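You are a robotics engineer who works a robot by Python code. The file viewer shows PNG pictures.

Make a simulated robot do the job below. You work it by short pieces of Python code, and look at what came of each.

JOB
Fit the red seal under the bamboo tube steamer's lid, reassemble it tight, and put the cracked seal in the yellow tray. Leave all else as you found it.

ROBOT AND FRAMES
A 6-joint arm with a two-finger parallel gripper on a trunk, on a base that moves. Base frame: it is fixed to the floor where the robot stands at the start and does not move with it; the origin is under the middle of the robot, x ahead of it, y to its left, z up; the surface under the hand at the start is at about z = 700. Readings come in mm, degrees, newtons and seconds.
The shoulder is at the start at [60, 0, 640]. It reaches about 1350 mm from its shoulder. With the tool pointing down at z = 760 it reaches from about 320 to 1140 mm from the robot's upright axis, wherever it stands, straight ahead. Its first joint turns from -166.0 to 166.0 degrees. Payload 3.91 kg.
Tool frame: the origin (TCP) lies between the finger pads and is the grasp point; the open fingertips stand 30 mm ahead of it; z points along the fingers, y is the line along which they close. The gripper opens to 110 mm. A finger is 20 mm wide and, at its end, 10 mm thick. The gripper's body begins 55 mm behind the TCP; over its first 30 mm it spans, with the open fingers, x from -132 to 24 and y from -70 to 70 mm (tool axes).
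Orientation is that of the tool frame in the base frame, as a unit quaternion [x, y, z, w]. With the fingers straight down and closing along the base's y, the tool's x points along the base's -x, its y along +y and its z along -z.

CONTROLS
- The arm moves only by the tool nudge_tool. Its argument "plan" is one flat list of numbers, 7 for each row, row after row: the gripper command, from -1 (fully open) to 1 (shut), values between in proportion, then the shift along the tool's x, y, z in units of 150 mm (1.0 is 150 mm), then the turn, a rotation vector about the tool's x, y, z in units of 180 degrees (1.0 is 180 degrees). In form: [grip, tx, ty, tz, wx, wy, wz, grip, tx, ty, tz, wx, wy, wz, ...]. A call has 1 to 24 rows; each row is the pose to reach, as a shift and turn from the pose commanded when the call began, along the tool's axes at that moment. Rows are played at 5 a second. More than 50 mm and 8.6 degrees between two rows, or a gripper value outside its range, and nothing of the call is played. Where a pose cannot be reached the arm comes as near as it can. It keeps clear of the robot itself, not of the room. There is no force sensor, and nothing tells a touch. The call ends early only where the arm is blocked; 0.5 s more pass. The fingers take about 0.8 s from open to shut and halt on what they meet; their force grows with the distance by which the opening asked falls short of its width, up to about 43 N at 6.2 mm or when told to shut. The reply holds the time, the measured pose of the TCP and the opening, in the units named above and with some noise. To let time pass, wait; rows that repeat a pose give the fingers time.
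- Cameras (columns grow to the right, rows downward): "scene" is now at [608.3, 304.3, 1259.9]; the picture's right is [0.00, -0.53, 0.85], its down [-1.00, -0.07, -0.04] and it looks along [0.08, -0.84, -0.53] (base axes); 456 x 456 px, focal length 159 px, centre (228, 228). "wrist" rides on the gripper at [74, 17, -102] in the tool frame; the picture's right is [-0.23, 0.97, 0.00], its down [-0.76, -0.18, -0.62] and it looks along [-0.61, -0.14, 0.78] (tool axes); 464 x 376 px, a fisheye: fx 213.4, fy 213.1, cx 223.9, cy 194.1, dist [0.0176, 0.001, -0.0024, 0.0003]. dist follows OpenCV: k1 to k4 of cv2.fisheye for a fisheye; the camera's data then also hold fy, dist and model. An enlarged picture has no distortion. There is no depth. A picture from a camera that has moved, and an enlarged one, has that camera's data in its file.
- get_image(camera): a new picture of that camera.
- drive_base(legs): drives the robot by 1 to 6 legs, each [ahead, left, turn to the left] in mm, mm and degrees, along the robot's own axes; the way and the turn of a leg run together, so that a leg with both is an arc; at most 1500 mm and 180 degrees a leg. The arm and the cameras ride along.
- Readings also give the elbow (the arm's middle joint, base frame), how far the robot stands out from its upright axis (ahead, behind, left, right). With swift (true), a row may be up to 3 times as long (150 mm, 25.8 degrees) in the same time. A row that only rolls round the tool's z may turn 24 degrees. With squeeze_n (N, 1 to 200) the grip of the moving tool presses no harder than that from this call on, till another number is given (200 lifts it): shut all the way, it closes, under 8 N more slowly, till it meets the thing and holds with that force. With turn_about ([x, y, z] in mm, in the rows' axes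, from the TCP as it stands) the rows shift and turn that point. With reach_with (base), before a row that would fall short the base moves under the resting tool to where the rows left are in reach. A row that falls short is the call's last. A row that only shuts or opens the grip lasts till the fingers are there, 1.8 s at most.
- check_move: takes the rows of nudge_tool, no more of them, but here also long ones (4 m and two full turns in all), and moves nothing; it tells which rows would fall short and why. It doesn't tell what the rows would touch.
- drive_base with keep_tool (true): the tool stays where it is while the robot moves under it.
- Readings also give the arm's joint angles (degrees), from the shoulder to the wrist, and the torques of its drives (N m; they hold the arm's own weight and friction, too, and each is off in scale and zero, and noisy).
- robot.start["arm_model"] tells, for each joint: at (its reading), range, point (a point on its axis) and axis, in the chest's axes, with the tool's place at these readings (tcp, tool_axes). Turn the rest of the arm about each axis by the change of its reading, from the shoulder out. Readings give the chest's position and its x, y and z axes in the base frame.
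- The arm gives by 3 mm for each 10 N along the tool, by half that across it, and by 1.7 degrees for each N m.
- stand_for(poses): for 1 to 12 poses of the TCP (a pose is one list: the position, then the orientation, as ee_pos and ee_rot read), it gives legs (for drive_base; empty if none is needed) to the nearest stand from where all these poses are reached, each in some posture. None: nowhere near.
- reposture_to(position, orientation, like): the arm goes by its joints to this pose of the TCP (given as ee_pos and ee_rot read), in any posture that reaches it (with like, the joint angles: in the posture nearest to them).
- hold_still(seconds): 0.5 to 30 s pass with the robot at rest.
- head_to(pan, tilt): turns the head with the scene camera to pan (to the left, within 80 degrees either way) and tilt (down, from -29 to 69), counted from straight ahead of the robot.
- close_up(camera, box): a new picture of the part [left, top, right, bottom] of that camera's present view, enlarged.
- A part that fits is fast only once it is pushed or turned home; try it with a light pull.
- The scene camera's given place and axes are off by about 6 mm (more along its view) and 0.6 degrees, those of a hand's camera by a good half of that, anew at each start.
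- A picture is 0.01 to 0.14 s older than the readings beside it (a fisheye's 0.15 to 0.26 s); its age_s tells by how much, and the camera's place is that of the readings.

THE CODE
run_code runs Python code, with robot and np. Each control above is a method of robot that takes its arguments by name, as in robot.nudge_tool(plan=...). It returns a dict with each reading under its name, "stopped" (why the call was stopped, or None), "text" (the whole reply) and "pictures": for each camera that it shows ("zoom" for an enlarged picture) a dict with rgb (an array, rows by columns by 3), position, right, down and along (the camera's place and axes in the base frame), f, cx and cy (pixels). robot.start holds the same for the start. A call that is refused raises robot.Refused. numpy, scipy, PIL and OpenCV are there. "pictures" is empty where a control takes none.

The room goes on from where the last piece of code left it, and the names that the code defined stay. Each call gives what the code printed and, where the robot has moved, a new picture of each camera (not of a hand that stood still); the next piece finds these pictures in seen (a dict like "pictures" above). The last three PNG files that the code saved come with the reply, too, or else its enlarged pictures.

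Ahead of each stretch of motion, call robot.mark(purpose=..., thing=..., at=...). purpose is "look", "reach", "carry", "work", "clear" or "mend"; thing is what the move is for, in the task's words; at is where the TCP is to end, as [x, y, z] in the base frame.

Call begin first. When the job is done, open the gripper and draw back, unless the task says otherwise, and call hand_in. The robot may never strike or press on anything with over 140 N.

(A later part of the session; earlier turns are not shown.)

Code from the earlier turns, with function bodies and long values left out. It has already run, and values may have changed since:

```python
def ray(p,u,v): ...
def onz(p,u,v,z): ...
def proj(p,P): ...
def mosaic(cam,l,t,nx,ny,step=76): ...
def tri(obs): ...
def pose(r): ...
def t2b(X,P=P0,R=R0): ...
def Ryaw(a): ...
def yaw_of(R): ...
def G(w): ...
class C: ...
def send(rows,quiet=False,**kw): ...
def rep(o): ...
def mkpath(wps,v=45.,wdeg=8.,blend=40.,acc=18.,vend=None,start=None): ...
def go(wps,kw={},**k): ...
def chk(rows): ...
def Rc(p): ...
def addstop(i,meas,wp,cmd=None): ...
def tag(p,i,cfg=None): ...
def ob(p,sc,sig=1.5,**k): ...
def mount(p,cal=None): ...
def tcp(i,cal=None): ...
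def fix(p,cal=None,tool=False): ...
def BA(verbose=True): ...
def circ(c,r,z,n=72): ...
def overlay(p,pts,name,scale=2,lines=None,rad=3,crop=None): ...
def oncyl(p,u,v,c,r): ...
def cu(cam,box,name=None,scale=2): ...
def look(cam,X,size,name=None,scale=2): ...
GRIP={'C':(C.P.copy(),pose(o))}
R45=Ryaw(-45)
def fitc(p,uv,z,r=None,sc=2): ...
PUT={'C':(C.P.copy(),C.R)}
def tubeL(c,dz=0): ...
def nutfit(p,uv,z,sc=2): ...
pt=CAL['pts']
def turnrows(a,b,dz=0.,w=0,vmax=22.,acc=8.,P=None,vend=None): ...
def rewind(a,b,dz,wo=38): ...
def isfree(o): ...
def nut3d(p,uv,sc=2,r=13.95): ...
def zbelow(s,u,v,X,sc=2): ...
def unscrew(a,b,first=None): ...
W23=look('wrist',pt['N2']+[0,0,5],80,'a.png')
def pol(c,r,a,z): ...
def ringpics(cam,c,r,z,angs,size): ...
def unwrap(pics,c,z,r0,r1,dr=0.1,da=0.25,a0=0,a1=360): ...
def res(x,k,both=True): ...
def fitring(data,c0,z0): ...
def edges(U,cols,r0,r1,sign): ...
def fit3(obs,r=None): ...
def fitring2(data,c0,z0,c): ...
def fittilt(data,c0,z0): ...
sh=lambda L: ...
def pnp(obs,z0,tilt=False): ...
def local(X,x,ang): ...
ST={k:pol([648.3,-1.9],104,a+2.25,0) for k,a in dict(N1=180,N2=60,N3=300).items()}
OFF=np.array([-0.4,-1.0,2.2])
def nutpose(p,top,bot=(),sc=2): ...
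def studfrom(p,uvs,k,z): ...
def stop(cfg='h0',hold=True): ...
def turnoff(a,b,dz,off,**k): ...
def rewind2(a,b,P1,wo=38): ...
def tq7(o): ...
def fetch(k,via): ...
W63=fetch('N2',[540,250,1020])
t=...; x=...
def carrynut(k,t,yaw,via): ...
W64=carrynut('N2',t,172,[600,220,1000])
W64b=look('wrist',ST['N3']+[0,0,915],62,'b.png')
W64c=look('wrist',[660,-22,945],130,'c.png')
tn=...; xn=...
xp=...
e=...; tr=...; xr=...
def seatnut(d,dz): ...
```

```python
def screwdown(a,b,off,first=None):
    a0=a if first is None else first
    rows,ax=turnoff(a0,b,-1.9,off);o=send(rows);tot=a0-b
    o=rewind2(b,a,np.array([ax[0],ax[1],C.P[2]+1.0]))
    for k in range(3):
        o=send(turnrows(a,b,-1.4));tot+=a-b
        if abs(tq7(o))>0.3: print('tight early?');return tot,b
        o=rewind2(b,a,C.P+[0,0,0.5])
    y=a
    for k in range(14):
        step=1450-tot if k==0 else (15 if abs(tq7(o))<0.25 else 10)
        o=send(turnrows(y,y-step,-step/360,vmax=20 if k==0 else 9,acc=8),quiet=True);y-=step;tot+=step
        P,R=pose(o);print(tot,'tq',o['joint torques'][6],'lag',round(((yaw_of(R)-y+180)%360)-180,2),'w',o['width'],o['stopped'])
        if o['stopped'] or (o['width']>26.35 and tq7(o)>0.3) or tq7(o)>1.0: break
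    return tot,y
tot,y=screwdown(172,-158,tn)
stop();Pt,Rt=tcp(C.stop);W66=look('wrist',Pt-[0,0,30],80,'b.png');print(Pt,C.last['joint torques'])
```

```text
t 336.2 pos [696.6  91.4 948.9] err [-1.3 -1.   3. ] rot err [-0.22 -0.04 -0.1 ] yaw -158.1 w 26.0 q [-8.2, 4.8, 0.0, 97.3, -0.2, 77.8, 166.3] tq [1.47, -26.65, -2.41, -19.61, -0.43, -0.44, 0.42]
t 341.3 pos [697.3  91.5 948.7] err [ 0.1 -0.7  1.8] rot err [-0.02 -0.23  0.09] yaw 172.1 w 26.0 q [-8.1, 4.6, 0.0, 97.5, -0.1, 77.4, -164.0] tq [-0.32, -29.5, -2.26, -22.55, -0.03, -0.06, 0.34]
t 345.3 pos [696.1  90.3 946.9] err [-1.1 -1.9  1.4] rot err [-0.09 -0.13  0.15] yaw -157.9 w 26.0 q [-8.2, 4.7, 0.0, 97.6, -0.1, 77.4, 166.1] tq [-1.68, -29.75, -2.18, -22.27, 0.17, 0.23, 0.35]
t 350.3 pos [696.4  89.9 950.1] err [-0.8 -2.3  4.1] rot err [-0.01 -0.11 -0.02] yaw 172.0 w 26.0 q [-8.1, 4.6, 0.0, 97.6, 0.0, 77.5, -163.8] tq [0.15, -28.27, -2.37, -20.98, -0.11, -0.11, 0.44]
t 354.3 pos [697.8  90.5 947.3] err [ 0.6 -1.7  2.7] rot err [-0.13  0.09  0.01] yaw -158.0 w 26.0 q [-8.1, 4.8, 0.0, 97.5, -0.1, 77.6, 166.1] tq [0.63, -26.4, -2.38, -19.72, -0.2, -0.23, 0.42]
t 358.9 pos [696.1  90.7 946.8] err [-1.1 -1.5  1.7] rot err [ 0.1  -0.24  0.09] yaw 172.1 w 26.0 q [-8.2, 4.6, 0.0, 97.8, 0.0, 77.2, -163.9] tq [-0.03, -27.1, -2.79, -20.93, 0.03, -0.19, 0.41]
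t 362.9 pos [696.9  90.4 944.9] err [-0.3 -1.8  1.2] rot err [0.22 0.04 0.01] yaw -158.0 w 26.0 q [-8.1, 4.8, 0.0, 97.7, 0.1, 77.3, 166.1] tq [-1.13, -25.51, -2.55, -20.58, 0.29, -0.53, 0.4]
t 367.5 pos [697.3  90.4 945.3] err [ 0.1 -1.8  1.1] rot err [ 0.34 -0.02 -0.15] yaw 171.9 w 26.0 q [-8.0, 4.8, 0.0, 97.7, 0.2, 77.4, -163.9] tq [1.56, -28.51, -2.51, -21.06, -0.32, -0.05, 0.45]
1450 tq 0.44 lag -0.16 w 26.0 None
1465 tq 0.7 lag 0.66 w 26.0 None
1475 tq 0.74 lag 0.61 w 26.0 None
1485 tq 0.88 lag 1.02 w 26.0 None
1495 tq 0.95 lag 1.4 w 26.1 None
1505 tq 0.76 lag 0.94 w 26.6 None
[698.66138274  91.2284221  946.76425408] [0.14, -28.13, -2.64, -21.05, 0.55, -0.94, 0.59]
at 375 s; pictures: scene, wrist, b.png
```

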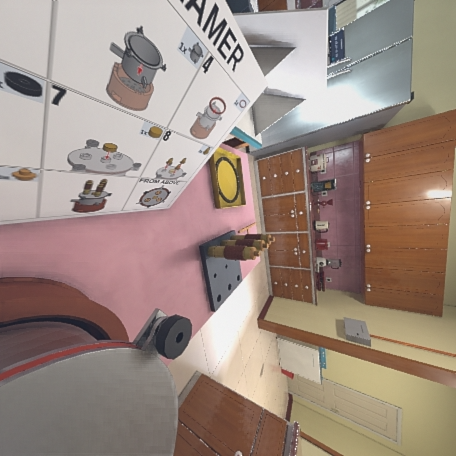

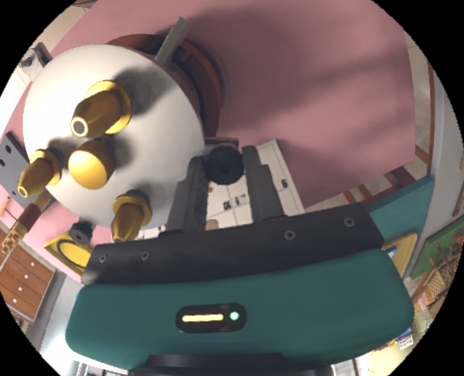

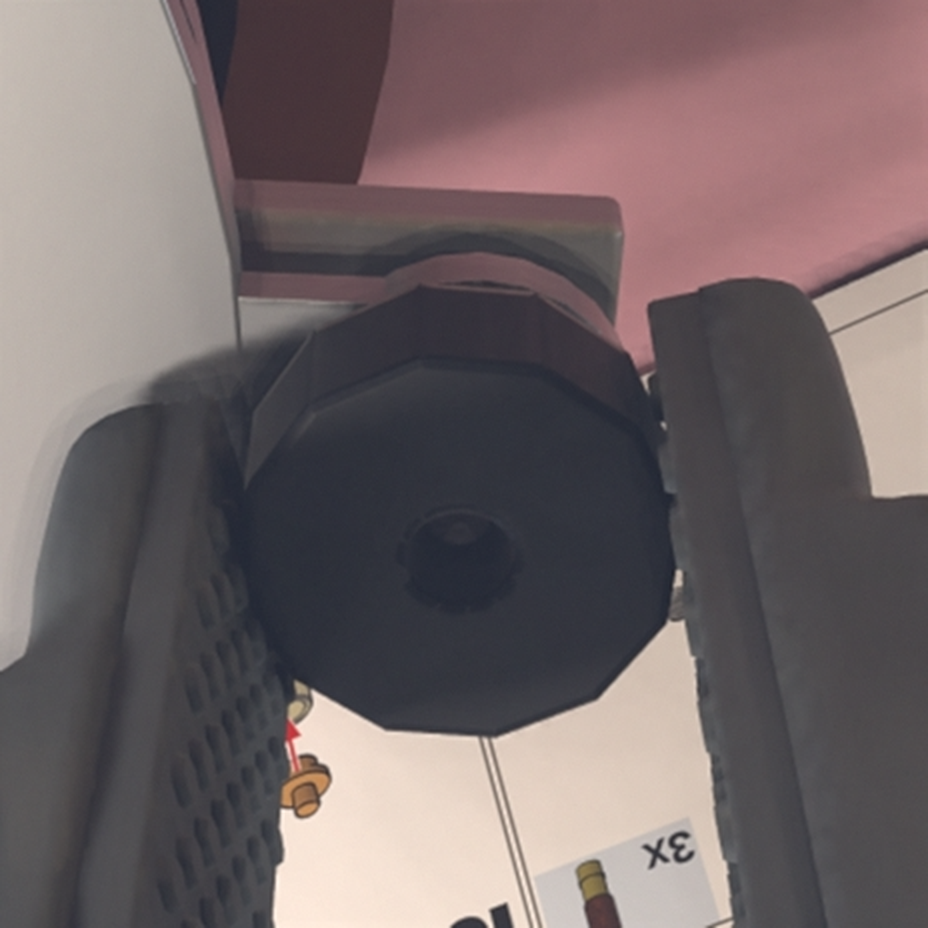

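```python
robot.mark(purpose='clear',thing='lid nut',at=[697,90,1020])
W67=fetch('N1',[545,300,990])
```

```text
17 rows
t 379.7 pos [514.8 340.6 732.3] err [-1.7  0.1  0.5] rot err [-0.09 -0.13 -0.02] yaw 19.6 w 43.6 q [-36.7, 5.0, 0.0, 121.3, -0.2, 53.5, 17.3] tq [0.31, -26.58, -2.28, -19.37, -0.26, -0.42, 0.44]
[515.75012205 339.69115873 732.80844952]
at 380 s; pictures: scene, wrist, a.png
```

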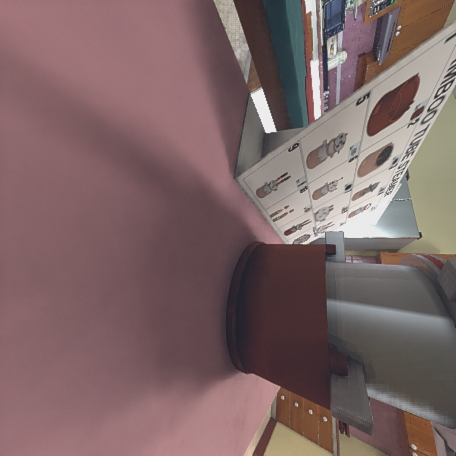

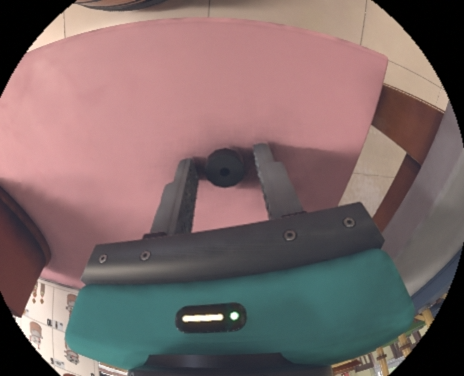

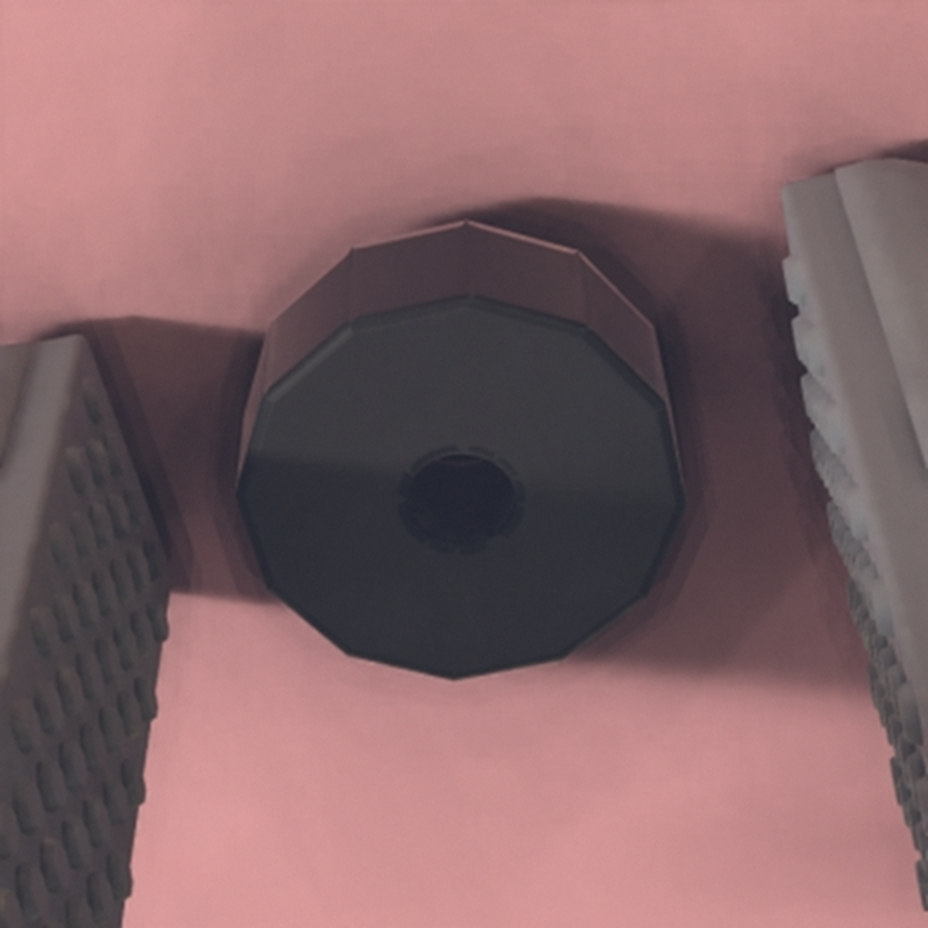

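```python
x,t,e=nutpose(W67,[(236,493),(267,395),(353,322),(470,295),(586,325),(663,402),(686,504),(647,594),(563,659),(455,680),(346,654),(267,586)],[(268,324),(353,248),(467,220),(579,250),(654,328)]);print(x,t,e)
W68=carrynut('N1',t,75,[520,230,1000]);Pt,Rt=tcp(C.stop)
W68b=look('wrist',ST['N3']+[0,0,920],62,'b.png');S68=look('scene',ST['N2']+[0,0,920],70,'c.png')
```

```text
[516.47 339.72 714.24   5.02] [-0.67 -0.17 18.57] 5.8
t 381.2 pos [516.9 340.3 733.2] err [-0.3 -0.3  1.4] rot err [-0.23 -0.04  0.1 ] yaw 19.7 w 26.2 q [-36.7, 5.1, 0.0, 121.2, -0.2, 53.7, 17.2] tq [0.58, -25.88, -2.48, -19.53, -0.37, -0.26, 0.29]
16 rows
t 384.9 pos [544.5  -5.8 961.4] err [-0.3 -0.8  1.6] rot err [-0.34 -0.12  0.05] yaw 75.0 w 26.2 q [0.6, -10.7, 0.0, 112.1, -0.2, 78.3, -75.5] tq [0.15, -13.65, -2.58, -21.24, -0.08, -0.34, 0.37]
[544.4756624   -5.23027851 960.68225722]
at 385 s; pictures: scene, wrist, a.png, b.png, c.png
```

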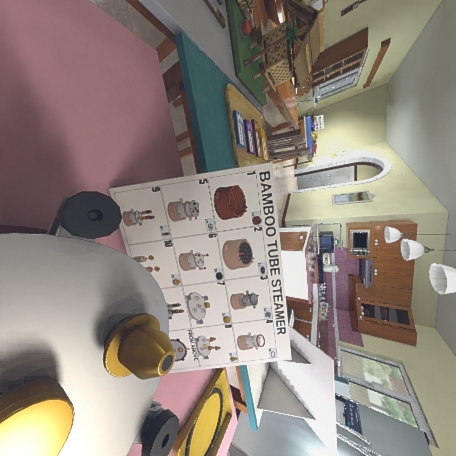

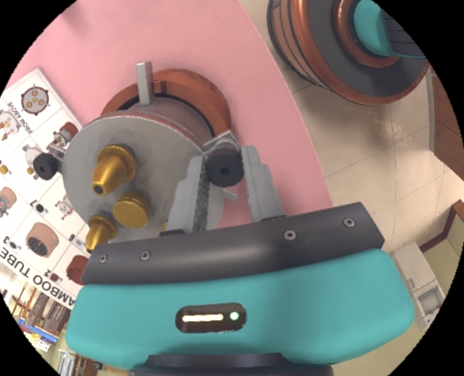

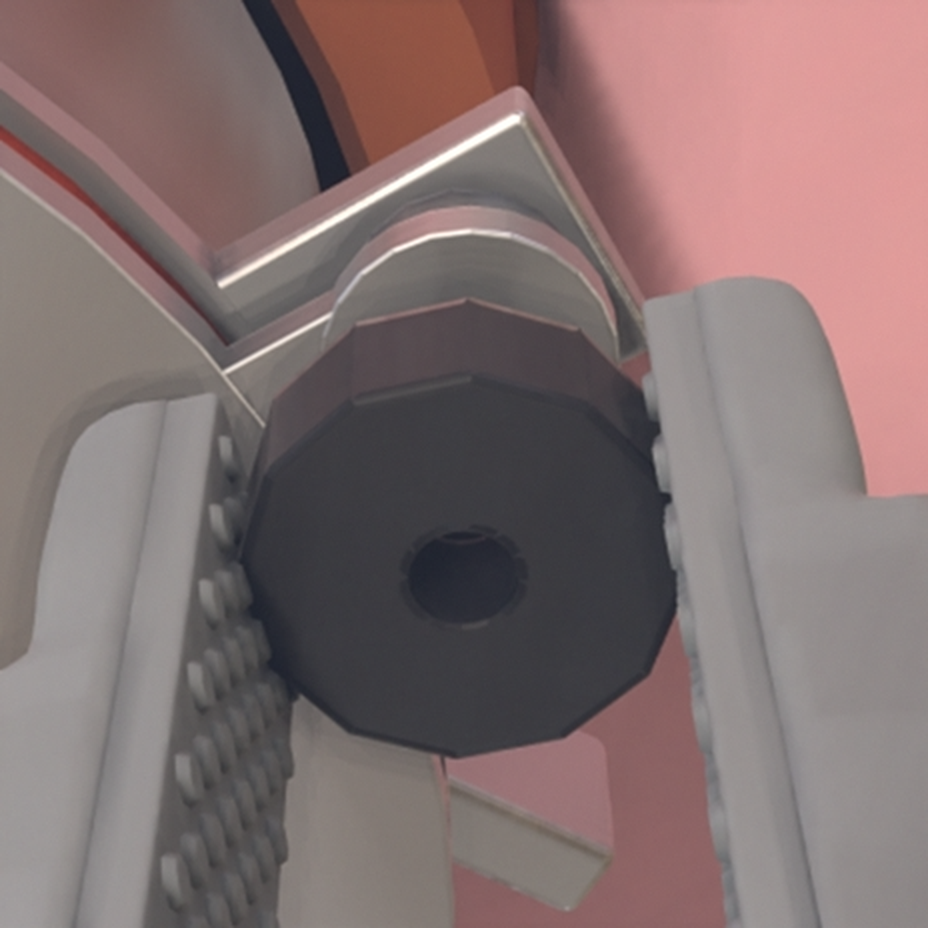

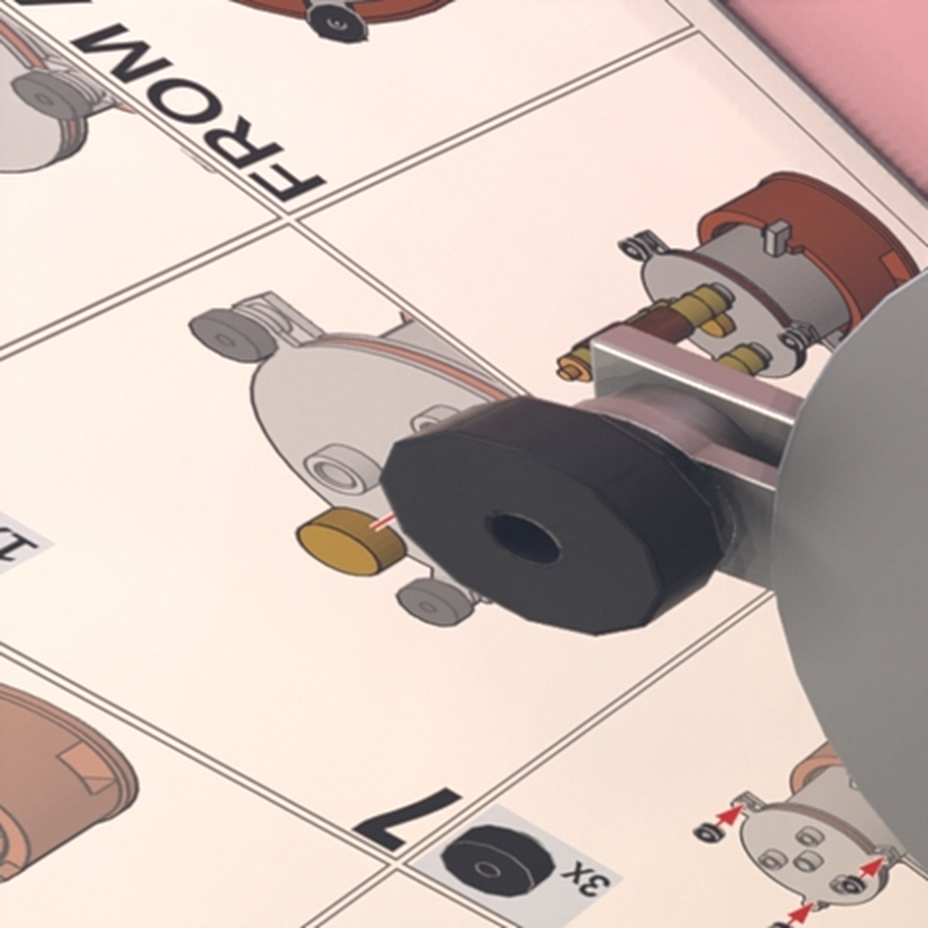

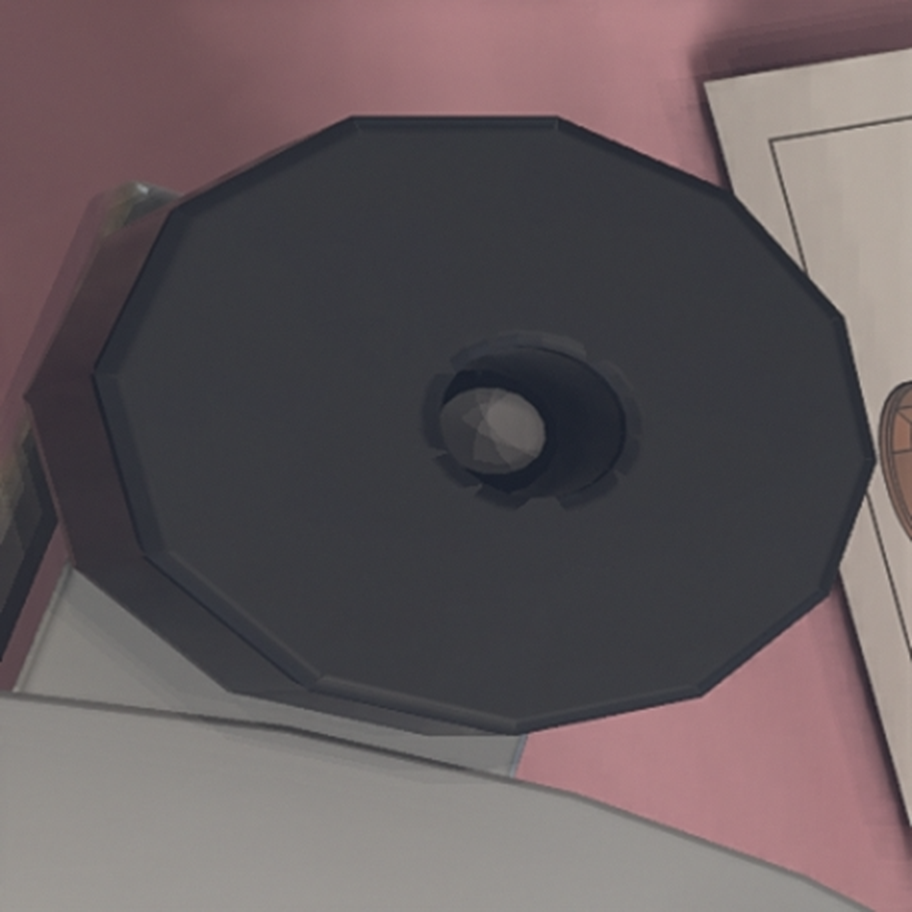

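```python
print(C.P,yaw_of(C.R),C.w,Pt)
print(PUT);print(GRIP);print(ST)
```

```text
[544.78018023  -4.98302084 959.8       ] 75.0 0.0 [544.4756624   -5.23027851 960.68225722]
{'C': (array([ 680.71207022, -535.46725992,  828.4       ]), Rotation.from_matrix(array([[-0.70710678,  0.70710678,  0.        ],
                            [ 0.70710678,  0.70710678,  0.        ],
                            [ 0.        ,  0.        , -1.        ]]))), 'B': (array([ 677.07749599, -464.3027225 ,  826.7       ]), Rotation.from_matrix(array([[-0.70710678,  0.70710678,  0.        ],
                            [ 0.70710678,  0.70710678,  0.        ],
                            [ 0.        ,  0.        , -1.        ]]))), 'A': (array([ 673.6145357 , -396.17891905,  827.        ]), Rotation.from_matrix(array([[-0.70710678,  0.70710678,  0.        ],
                            [ 0.70710678,  0.70710678,  0.        ],
                            [ 0.        ,  0.        , -1.        ]]))), 'N3': (array([520.5, 230.5, 731.2]), Rotation.from_matrix(array([[-0.93969262, -0.34202014,  0.        ],
                            [-0.34202014,  0.93969262,  0.        ],
                            [-0.        ,  0.        , -1.        ]]))), 'N2': (array([518.5, 285.5, 731.8]), Rotation.from_matrix(array([[-0.93969262, -0.34202014,  0.        ],
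                            [-0.34202014,  0.93969262,  0.        ],
                            [-0.        ,  0.        , -1.        ]]))), 'N1': (array([516.5, 340.5, 731.2]), Rotation.from_matrix(array([[-0.93969262, -0.34202014,  0.        ],
                            [-0.34202014,  0.93969262,  0.        ],
                            [-0.        ,  0.        , -1.        ]]))), 'lid': (array([680.7, 311.6, 733. ]), Rotation.from_matrix(array([[-0.9991944 , -0.04013179,  0.        ],
                            [-0.04013179,  0.9991944 ,  0.        ],
                            [-0.        ,  0.        , -1.        ]])))}
{'C': (array([ 624.5,  -46.7, 1039. ]), (array([ 624.2,  -48.6, 1041. ]), Rotation.from_matrix(array([[-9.99992e-01,  3.99998e-06, -3.99998e-03],
                            [-3.99998e-06,  9.99998e-01,  1.99999e-03],
                            [ 3.99998e-03,  1.99999e-03, -9.99990e-01]])))), 'B': (array([ 700.6,    1.9, 1038.8]), (array([ 6.9970e+02, -1.0000e-01,  1.0416e+03]), Rotation.from_matrix(array([[-9.999840e-01,  3.999968e-03, -3.999968e-03],
                            [ 3.999968e-03,  9.999920e-01,  7.999936e-06],
                            [ 3.999968e-03, -7.999936e-06, -9.999920e-01]])))), 'A': (array([ 619.8,   42.5, 1038.8]), (array([ 619.4,   40.9, 1038.9]), Rotation.from_matrix(array([[-9.99998e-01, -1.99999e-03, -3.99998e-06],
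                            [-1.99999e-03,  9.99990e-01,  3.99998e-03],
                            [-3.99998e-06,  3.99998e-03, -9.99992e-01]])))), 'lid': (array([651.2       ,   1.16742747, 943.4       ]), (array([649.9,  -1.8, 945.5]), Rotation.from_matrix(array([[-9.99350211e-01, -3.59883038e-02, -1.99935021e-03],
                            [-3.59883038e-02,  9.99352211e-01, -3.59883038e-05],
                            [ 1.99935021e-03,  3.59883038e-05, -9.99998001e-01]]))), 28)}
{'N1': array([544.38018023,  -5.98302084,   0.        ]), 'N2': array([696.72391011,  90.1387143 ,   0.        ]), 'N3': array([703.79590966, -89.85569346,   0.        ])}
at 385 s; pictures: none, as the robot has not moved
```

```python
xn,tn,e=nutpose(W68,[(239,568),(268,475),(354,403),(470,375),(585,405),(564,736),(458,757),(349,733)],[(355,324),(468,299),(579,328)])
print(xn,tn,e)
obs=[(W68,521,117,(180,114,10,-20)),(W68b,525,537,(300,104,0,4.7)),(W68b,594,343,(300,114.2,-10.3,-20)),(S68,533,421,(60,104,0,4.7))]
xp,e=pnp(obs,922);print(xp,e)
st=pol(xp,104,180+xp[3],0);print(st, st[:2]-xn[:2])
for k in range(4):
    x_,e_=pnp(obs[:k]+obs[k+1:],922);print(k,x_,e_,pol(x_,104,180+x_[3],0))
from PIL import Image
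Image.fromarray(W68['rgb']).resize((W68['rgb'].shape[1]*2,W68['rgb'].shape[0]*2),Image.BICUBIC).save('a.png')
```

```text
[544.62  -5.11 942.02  90.58] [-0.22 -0.05 18.66] 3.8
[ 6.4852e+02 -4.9000e-01  9.2111e+02  1.9000e+00] 0.4
[544.57717754  -3.93813855   0.        ] [-0.04282246  1.17186145]
0 [ 6.4884e+02 -3.4000e-01  9.2100e+02  1.8100e+00] 0.2 [544.89188946  -3.62486136   0.        ]
1 [ 6.4858e+02 -4.8000e-01  9.2079e+02  1.8600e+00] 0.41 [544.63479562  -3.85557194   0.        ]
2 [ 6.4843e+02 -6.3000e-01  9.2143e+02  1.9100e+00] 0.37 [544.48778094  -4.09627994   0.        ]
3 [ 6.4801e+02 -4.7000e-01  9.2131e+02  2.0800e+00] 0.18 [544.07852311  -4.24466701   0.        ]
at 385 s; pictures: a.png
```

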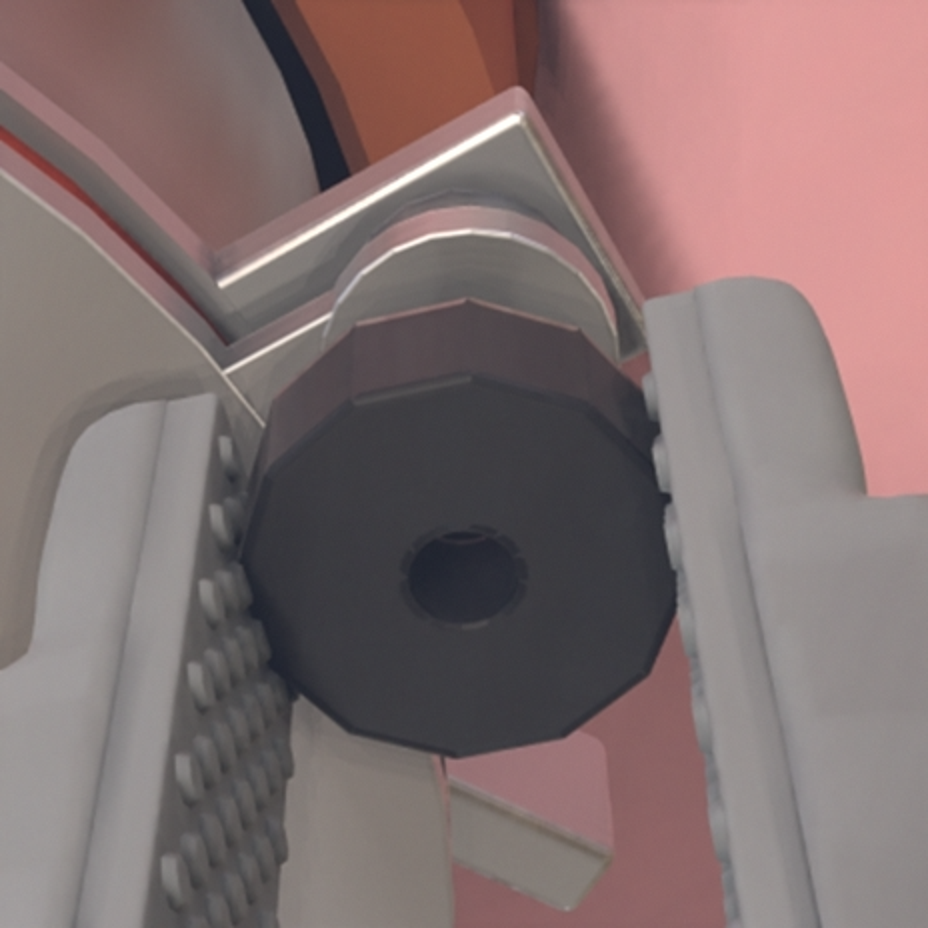

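```python
d=np.array([0.0,1.15]);dz=12.6
robot.mark(purpose='work',thing='lid nut',at=[float(C.P[0]),float(C.P[1]+1.15),float(C.P[2]-dz)])
print(C.last['joint torques'])
W69=seatnut(d,dz)
```

```text
[0.15, -13.13, -2.25, -21.65, -0.15, -0.3, 0.36]
t 386.8 pos [544.2  -4.8 949.1] err [-0.6 -1.   1.9] rot err [-0.09 -0.07  0.05] yaw 75.0 w 26.2 q [0.6, -10.5, 0.0, 113.2, -0.1, 77.0, -75.6] tq [2.21, -13.02, -2.63, -22.03, -0.53, -0.62, 0.41]
[544.46564272  -5.25596671 948.84222172] [1.44, -12.44, -2.05, -22.35, -0.49, -0.76, 0.35]
at 387 s; pictures: scene, wrist, a.png
```

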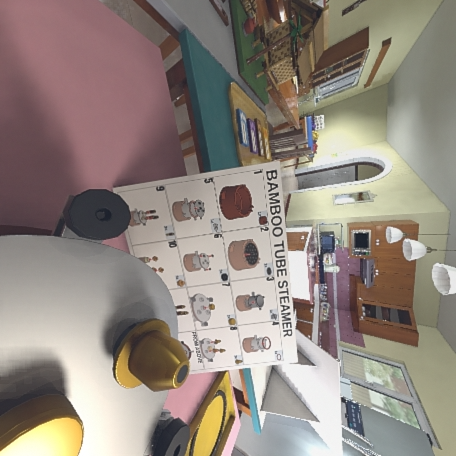

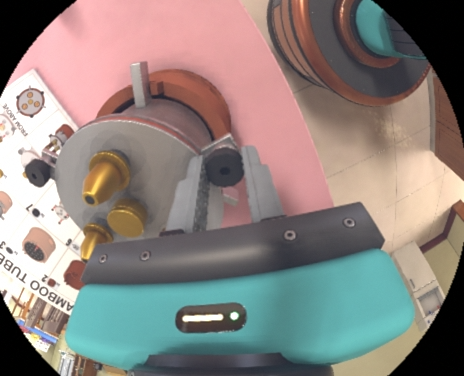

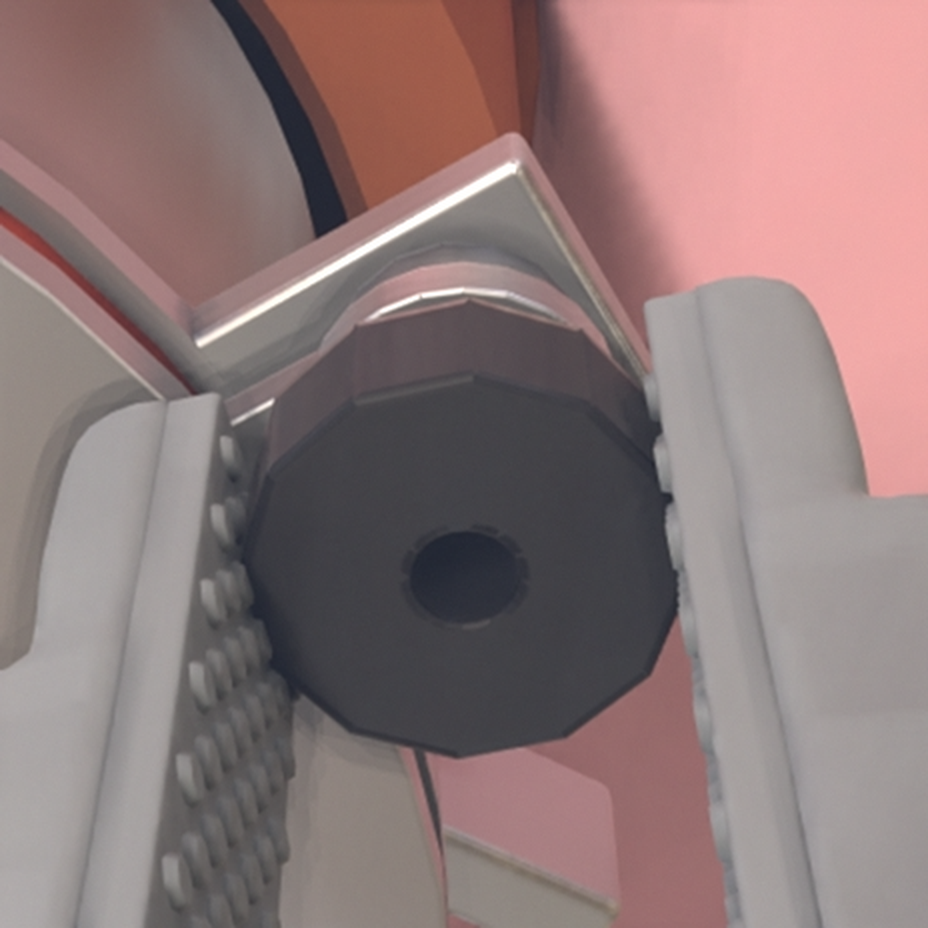

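```python
Pt,Rt=tcp(C.stop)
W69b=look('wrist',pol(xp,104,300+xp[3],0)+[0,0,922],80,'b.png')
S69=look('scene',pol(xp,104,60+xp[3],0)+[0,0,922],90,'c.png')
```

```text
at 387 s; pictures: b.png, c.png
```

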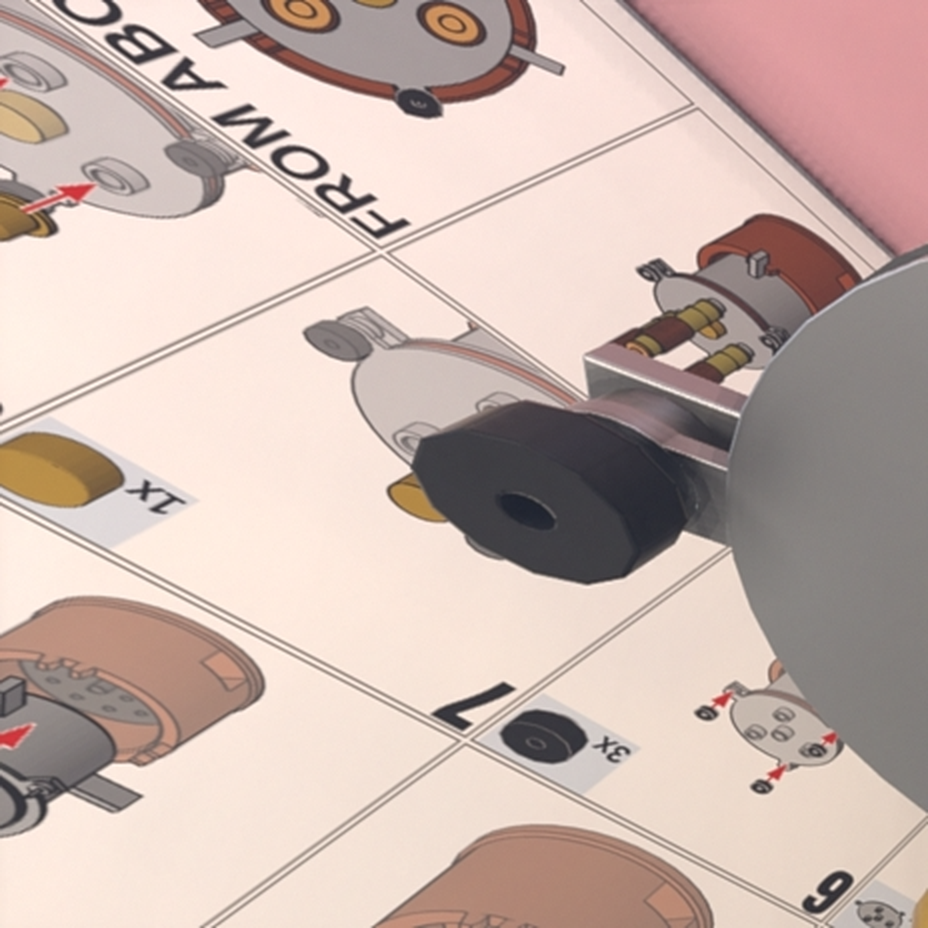

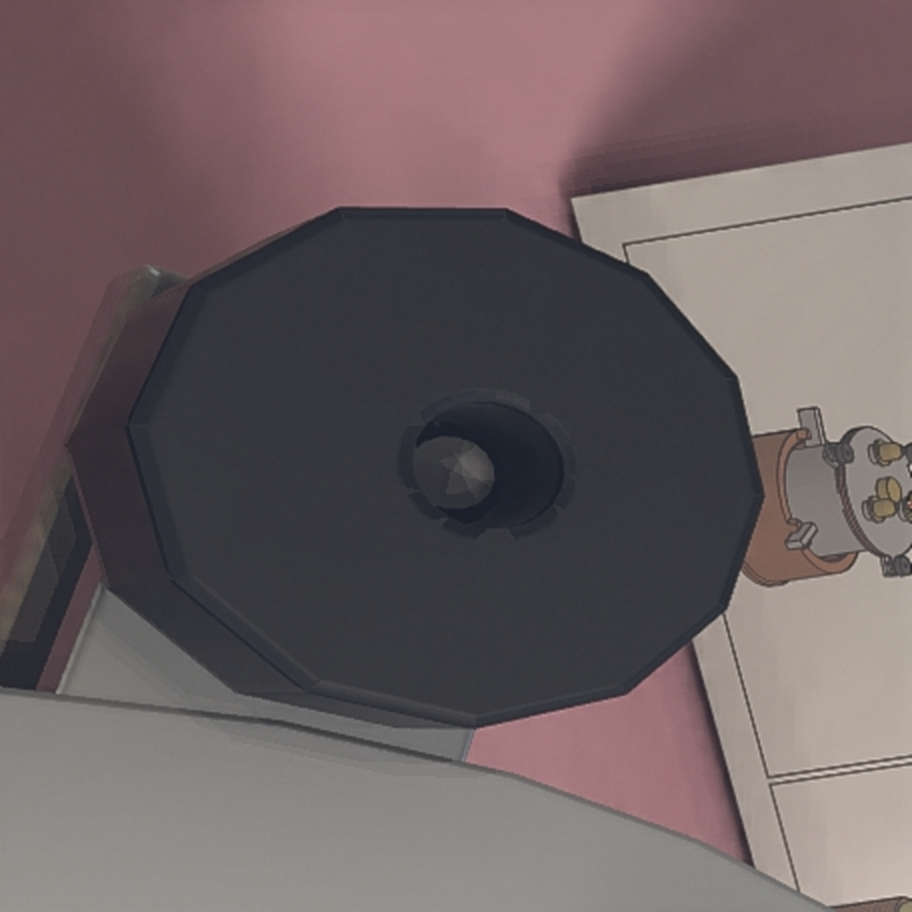

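```python
xn2,tn2,e=nutpose(W69,[(239,568),(268,475),(354,403),(470,375),(585,405),(564,736),(458,757),(349,733)],[(355,324),(468,299),(579,328)])
print(xn2,tn2,e)
obs=[(W69,516,165,(180,114,10,-20)),(W69b,528,510,(300,104,0,4.7)),(W69b,588,357,(300,114.2,-10.3,-20)),(S69,489,464,(60,104,0,4.7)),(S69,459,468,(60,104,0,0))]
xp2,e=pnp(obs,922);print(xp2,e)
st=pol(xp2,104,180+xp2[3],0);print(st, st[:2]-xn2[:2])
for k in range(5):
    x_,e_=pnp(obs[:k]+obs[k+1:],922);print(k,x_,e_,pol(x_,104,180+x_[3],0))
```

```text
[544.65  -5.16 930.22  90.53] [-0.18 -0.12 18.62] 3.9
[648.7   -1.35 921.11   2.13] 0.62
[544.7718567   -5.21536288   0.        ] [ 0.1218567  -0.05536288]
0 [648.86  -1.16 921.14   2.03] 0.3 [544.92526866  -4.84396826   0.        ]
1 [648.81  -1.3  920.63   2.08] 0.64 [544.87852311  -5.07466701   0.        ]
2 [648.59  -1.5  921.55   2.16] 0.59 [544.66389485  -5.419779     0.        ]
3 [648.64  -1.34 921.13   2.16] 0.57 [544.71389485  -5.259779     0.        ]
4 [648.47  -1.38 921.2    2.21] 0.43 [544.54735507  -5.39047013   0.        ]
at 387 s; pictures: none, as the robot has not moved
```

```python
robot.mark(purpose='work',thing='lid nut',at=[float(C.P[0]),float(C.P[1]),float(C.P[2]-4)])
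tot,y=screwdown(165,-165,tn2,first=75)
print(tot,y,C.P)
stop();Pt,Rt=tcp(C.stop);print(Pt)
W70=look('wrist',Pt-[0,0,30],80,'a.png')
```

```text
t 390.4 pos [543.8  -5.8 948.6] err [-1.3 -2.   3.3] rot err [ 0.23  0.03 -0.07] yaw -165.1 w 26.2 q [0.7, -10.4, 0.0, 113.2, 0.2, 77.1, 164.3] tq [0.78, -10.8, -2.52, -20.98, -0.25, -1.2, 0.36]
t 395.0 pos [545.2  -4.9 949.9] err [ 0.3 -1.2  3.6] rot err [ 0.08 -0.24  0.18] yaw 165.2 w 26.2 q [0.5, -10.5, 0.0, 113.2, -0.1, 76.9, -165.7] tq [0.96, -13.26, -2.09, -21.45, -0.07, -0.41, 0.42]
t 399.1 pos [545.1  -4.5 947.3] err [ 0.2 -0.8  2.4] rot err [-0.08 -0.24 -0.18] yaw -165.2 w 26.2 q [0.6, -10.4, 0.0, 113.3, 0.0, 76.8, 164.6] tq [0.78, -11.19, -2.31, -20.16, -0.49, -0.06, 0.37]
t 403.7 pos [544.6  -4.1 946.9] err [-0.3 -0.4  1.5] rot err [-0.04 -0.34  0.18] yaw 165.2 w 26.2 q [0.6, -10.5, 0.0, 113.4, 0.1, 76.8, -165.8] tq [-0.12, -13.15, -2.36, -21.73, -0.01, -0.21, 0.35]
t 407.7 pos [545.8  -5.4 946.6] err [ 0.9 -1.7  2.6] rot err [0.11 0.01 0.06] yaw -164.9 w 26.2 q [0.7, -10.4, 0.0, 113.4, 0.2, 76.9, 164.3] tq [0.73, -11.9, -2.06, -19.61, -0.56, -0.05, 0.38]
t 412.3 pos [545.3  -5.2 947. ] err [ 0.4 -1.5  2.5] rot err [ 0.03  0.23 -0.29] yaw 164.7 w 26.2 q [0.5, -10.4, 0.0, 113.4, -0.1, 77.0, -165.4] tq [0.54, -12.44, -2.42, -21.54, 0.19, -0.38, 0.37]
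t 416.3 pos [545.3  -5.5 946.1] err [ 0.4 -1.8  3. ] rot err [-0.01  0.11 -0.07] yaw -165.1 w 26.2 q [0.6, -10.3, 0.0, 113.4, -0.1, 76.9, 164.4] tq [0.79, -10.85, -2.01, -21.13, -0.52, -1.2, 0.32]
t 420.9 pos [544.1  -5.5 944.1] err [-0.8 -1.8  0.5] rot err [ 0.08 -0.24 -0.06] yaw 164.9 w 26.2 q [0.7, -10.5, 0.0, 113.7, 0.2, 76.5, -165.6] tq [1.08, -12.77, -2.88, -20.78, -0.57, -0.1, 0.37]
1450 tq 0.46 lag 0.13 w 26.2 None
1465 tq 0.51 lag 0.78 w 26.2 None
1480 tq 0.7 lag 0.43 w 26.2 None
1490 tq 0.87 lag 1.03 w 26.3 None
1500 tq 0.82 lag 1.35 w 26.3 None
1510 tq 0.61 lag 0.6 w 26.6 None
1520 tq 0.57 lag 0.69 w 26.2 None
1535 tq 0.84 lag 0.86 w 26.4 None
1535 -140 [544.94267876  -3.69021248 942.75277778]
[544.52617401  -4.74296974 945.22722298]
at 432 s; pictures: scene, wrist, a.png
```

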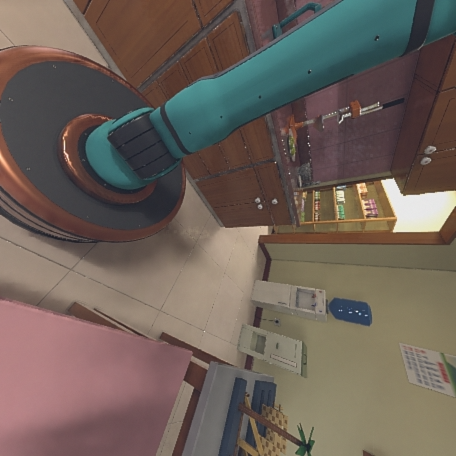

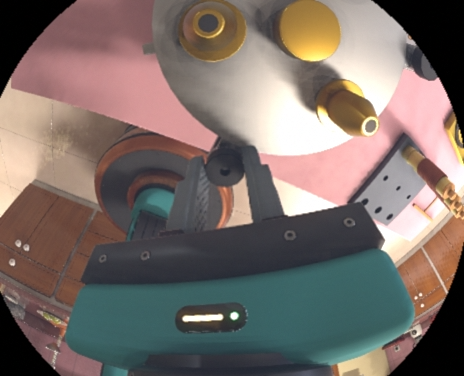

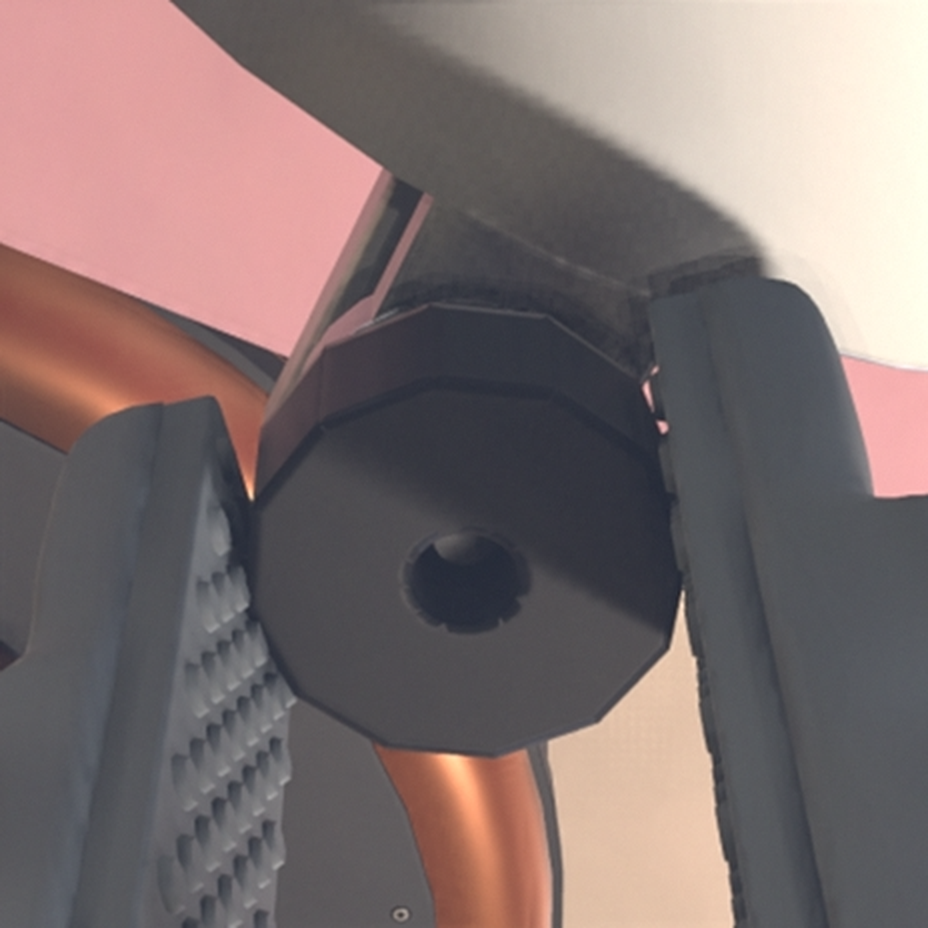

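```python
P0=C.P.copy();R0=C.R
hov=PUT['A'][0]+[0,0,110]
wps=[(P0+[0,0,65],R0,50,30),(np.array([600,-200,1015.]),Ryaw(-85),64,45),(hov+[0,0,50],R45,64,45),(hov,R45,64,30)]
rows=mkpath(wps,blend=30)
for r in rows: print(r[0].round(0),round(yaw_of(r[1]),1),round(r[2],1))
q=fix(S69);Pq,Rq=tcp(S69['stop']);print(Rq.inv().apply(q['position']-Pq))
```

```text
[545.  -4. 960.] -140.0 13.3
[545.  -5. 989.] -140.0 36.4
[ 549.  -18. 1006.] -136.7 50.8
[ 556.  -43. 1009.] -129.1 52.8
[ 564.  -70. 1010.] -121.3 54.8
[ 571.  -98. 1011.] -113.5 56.7
[ 579. -126. 1012.] -105.7 58.7
[ 587. -154. 1013.] -97.9 60.7
[ 595. -182. 1014.] -90.1 62.7
[ 605. -213. 1013.] -82.3 64.0
[ 619. -251. 1008.] -74.5 64.0
[ 634. -289. 1002.] -66.8 64.0
[ 648. -328.  997.] -59.0 64.0
[ 662. -366.  991.] -51.2 64.0
[ 672. -392.  980.] -45.0 64.0
[ 674. -396.  953.] -45.0 64.0
[ 674. -396.  937.] -45.0 64.0
[-118.41253308  -86.35192675  -79.106099  ]
at 432 s; pictures: none, as the robot has not moved
```

```python
robot.mark(purpose='clear',thing='lid nut',at=[float(P0[0]),float(P0[1]),float(P0[2]+65)])
send([(P0,R0,42)],quiet=True)
robot.mark(purpose='reach',thing='bamboo tube',at=[float(x) for x in PUT['A'][0]])
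go(wps,blend=30)
stop();Pt,Rt=tcp(C.stop);print(Pt)
W71=look('wrist',np.array([673.7,-397.3,830]),130,'a.png')
print({k:np.round(v,1) for k,v in pt.items()})
```

```text
17 rows
t 438.2 pos [ 674.7 -397.2  939.7] err [ 1.1 -1.   2.7] rot err [ 0.06 -0.15  0.08] yaw -44.9 w 63.8 q [33.0, 13.2, 0.0, 87.7, 0.1, 78.9, 11.9] tq [0.77, -37.35, -2.48, -21.81, -0.26, -0.3, 0.33]
[ 673.81372213 -397.08988349  939.78962644]
{'N1': array([544.7,  -5.6, 926.1]), 'N2': array([696.4,  90. , 926.4]), 'N3': array([703.4, -90. , 926.9]), 'cfl': array([ 701.5, -365.8,  716.2]), 'cfr': array([ 713.8, -565. ,  716.3]), 'cnl': array([ 483. , -379.5,  716. ]), 'cnr': array([ 495.1, -578.5,  716.2]), 'h1': array([ 514. , -407.3,  716.3]), 'h2': array([ 518.3, -477.2,  716.3]), 'h3': array([ 522.7, -547.1,  716.3]), 'kA': array([ 620.2,   42.5, 1086.6]), 'kB': array([7.0000e+02, 2.0000e-01, 1.0865e+03]), 'kC': array([ 623.8,  -48.4, 1086.6]), 'p1': array([ 673.7, -397.3,  732.4]), 'p2': array([ 678. , -466.9,  732.3]), 'p3': array([ 682.3, -536.2,  732.4]), 's1': array([ 593.7, -402.6,  716.4]), 's2': array([ 598.1, -472.6,  716.3]), 's3': array([ 602.5, -542.4,  716.3]), 'cap': array([647.5,  -2.1, 932.3]), 'zC': array([624.4, -48.7, 957.7]), 'zB': array([698. ,   1.9, 957.7]), 'zA': array([620. ,  43. , 957.5])}
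at 439 s; pictures: scene, wrist, a.png
```

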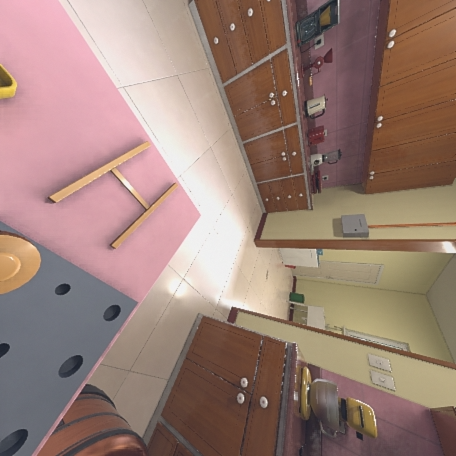

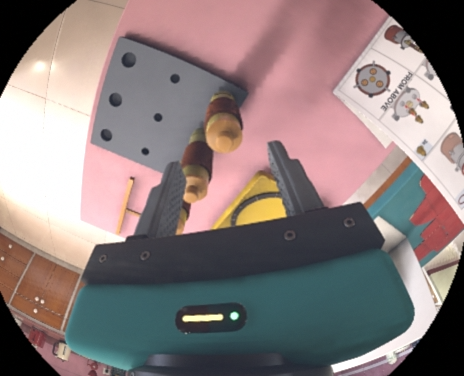

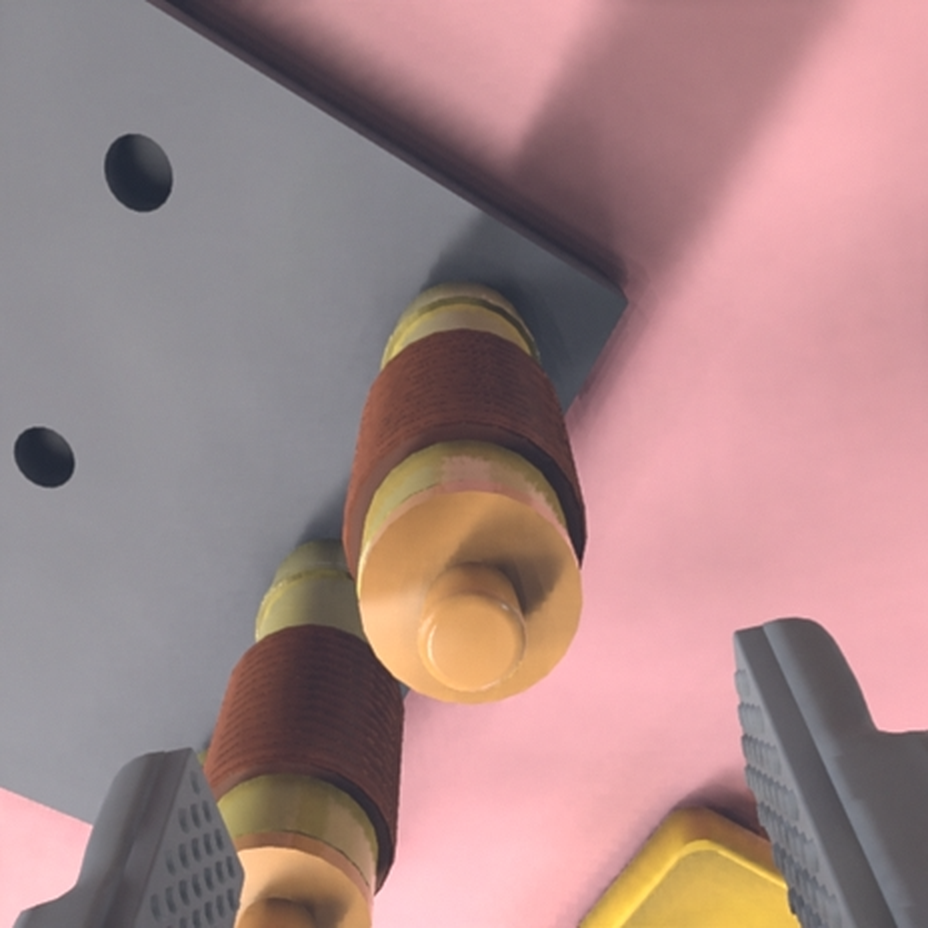

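```python
uv=[(358,590),(365,550),(390,512),(430,492),(470,489),(520,503),(560,538),(581,590),(570,650),(530,690),(480,702),(420,690),(375,650)]
for z in (858,860,862): print(z,fitc(W71,uv,z),fitc(W71,uv,z,16.5))
print(onz(W71,472/2,642/2,874.5))
c=fitc(W71,uv,860,16.5)[0]
overlay(fix(W71),None,'a.png',lines=tubeL(c,-212))
```

```text
858 (array([ 675.3 , -399.02,   17.09]), np.float64(0.73)) (array([ 675.22, -398.95]), np.float64(1.29))
860 (array([ 674.85, -398.3 ,   16.91]), np.float64(0.72)) (array([ 674.79, -398.25]), np.float64(1.06))
862 (array([ 674.39, -397.57,   16.72]), np.float64(0.72)) (array([ 674.36, -397.55]), np.float64(0.9))
[ 675.05780523 -397.92992825  874.5       ]
at 439 s; pictures: a.png
```

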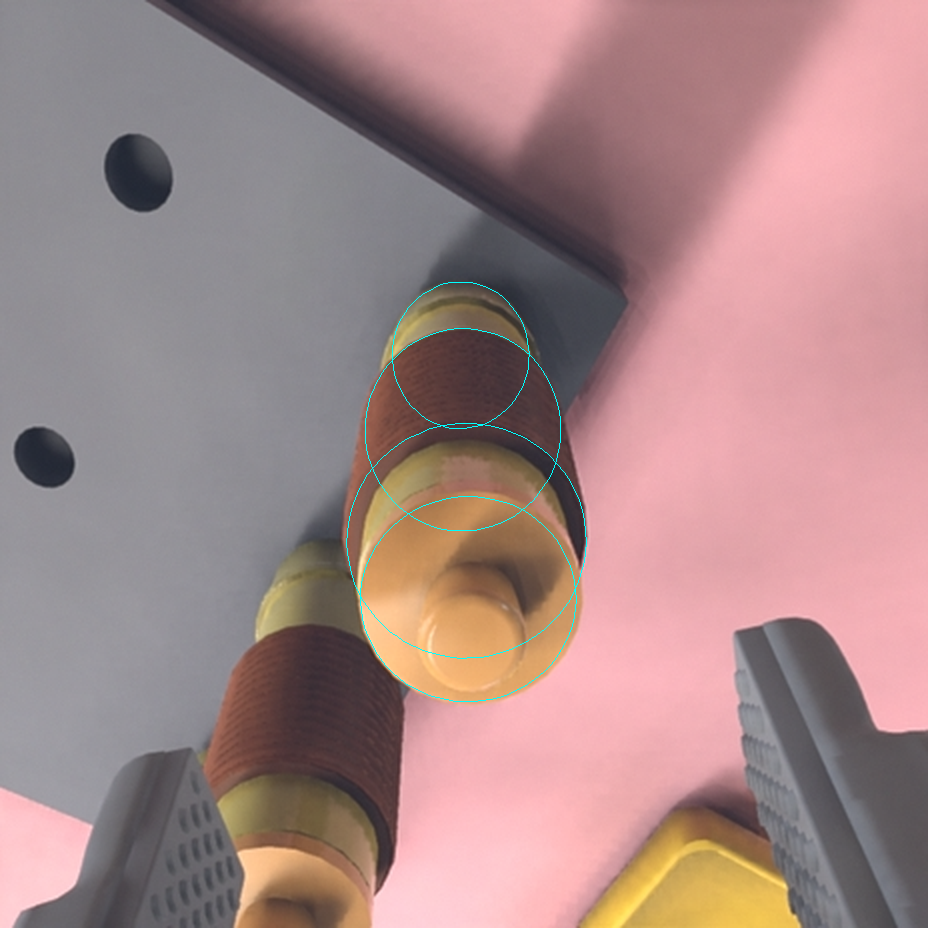

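```python
def picktube(c,name):
    Pt,_=tcp(C.stop);g=C.P+[c[0]-Pt[0],c[1]-Pt[1],0];g[2]=827.
    robot.mark(purpose='reach',thing='bamboo tube',at=[float(x) for x in g])
    go([(g+[0,0,70],R45,60,35),(g,R45,54,35)],blend=20)
    o=send([(g,R45,0)]);return g
gA=picktube((674.6,-398.0),'A')
```

```text
5 rows
t 440.2 pos [ 674.4 -397.5  829.1] err [-0.  -0.4  2.1] rot err [ 0.02 -0.26  0.08] yaw -44.9 w 54.4 q [33.0, 15.5, 0.0, 96.4, 0.1, 67.9, 11.9] tq [0.82, -38.54, -2.24, -20.81, -0.39, -0.43, 0.38]
t 441.2 pos [ 674.8 -397.7  829.3] err [ 0.4 -0.6  2.3] rot err [ 0.21 -0.09  0.08] yaw -44.9 w 39.1 q [33.0, 15.5, 0.0, 96.2, 0.1, 68.0, 11.9] tq [0.99, -38.73, -2.4, -21.36, -0.26, -0.36, 0.37]
at 441 s; pictures: scene, wrist
```

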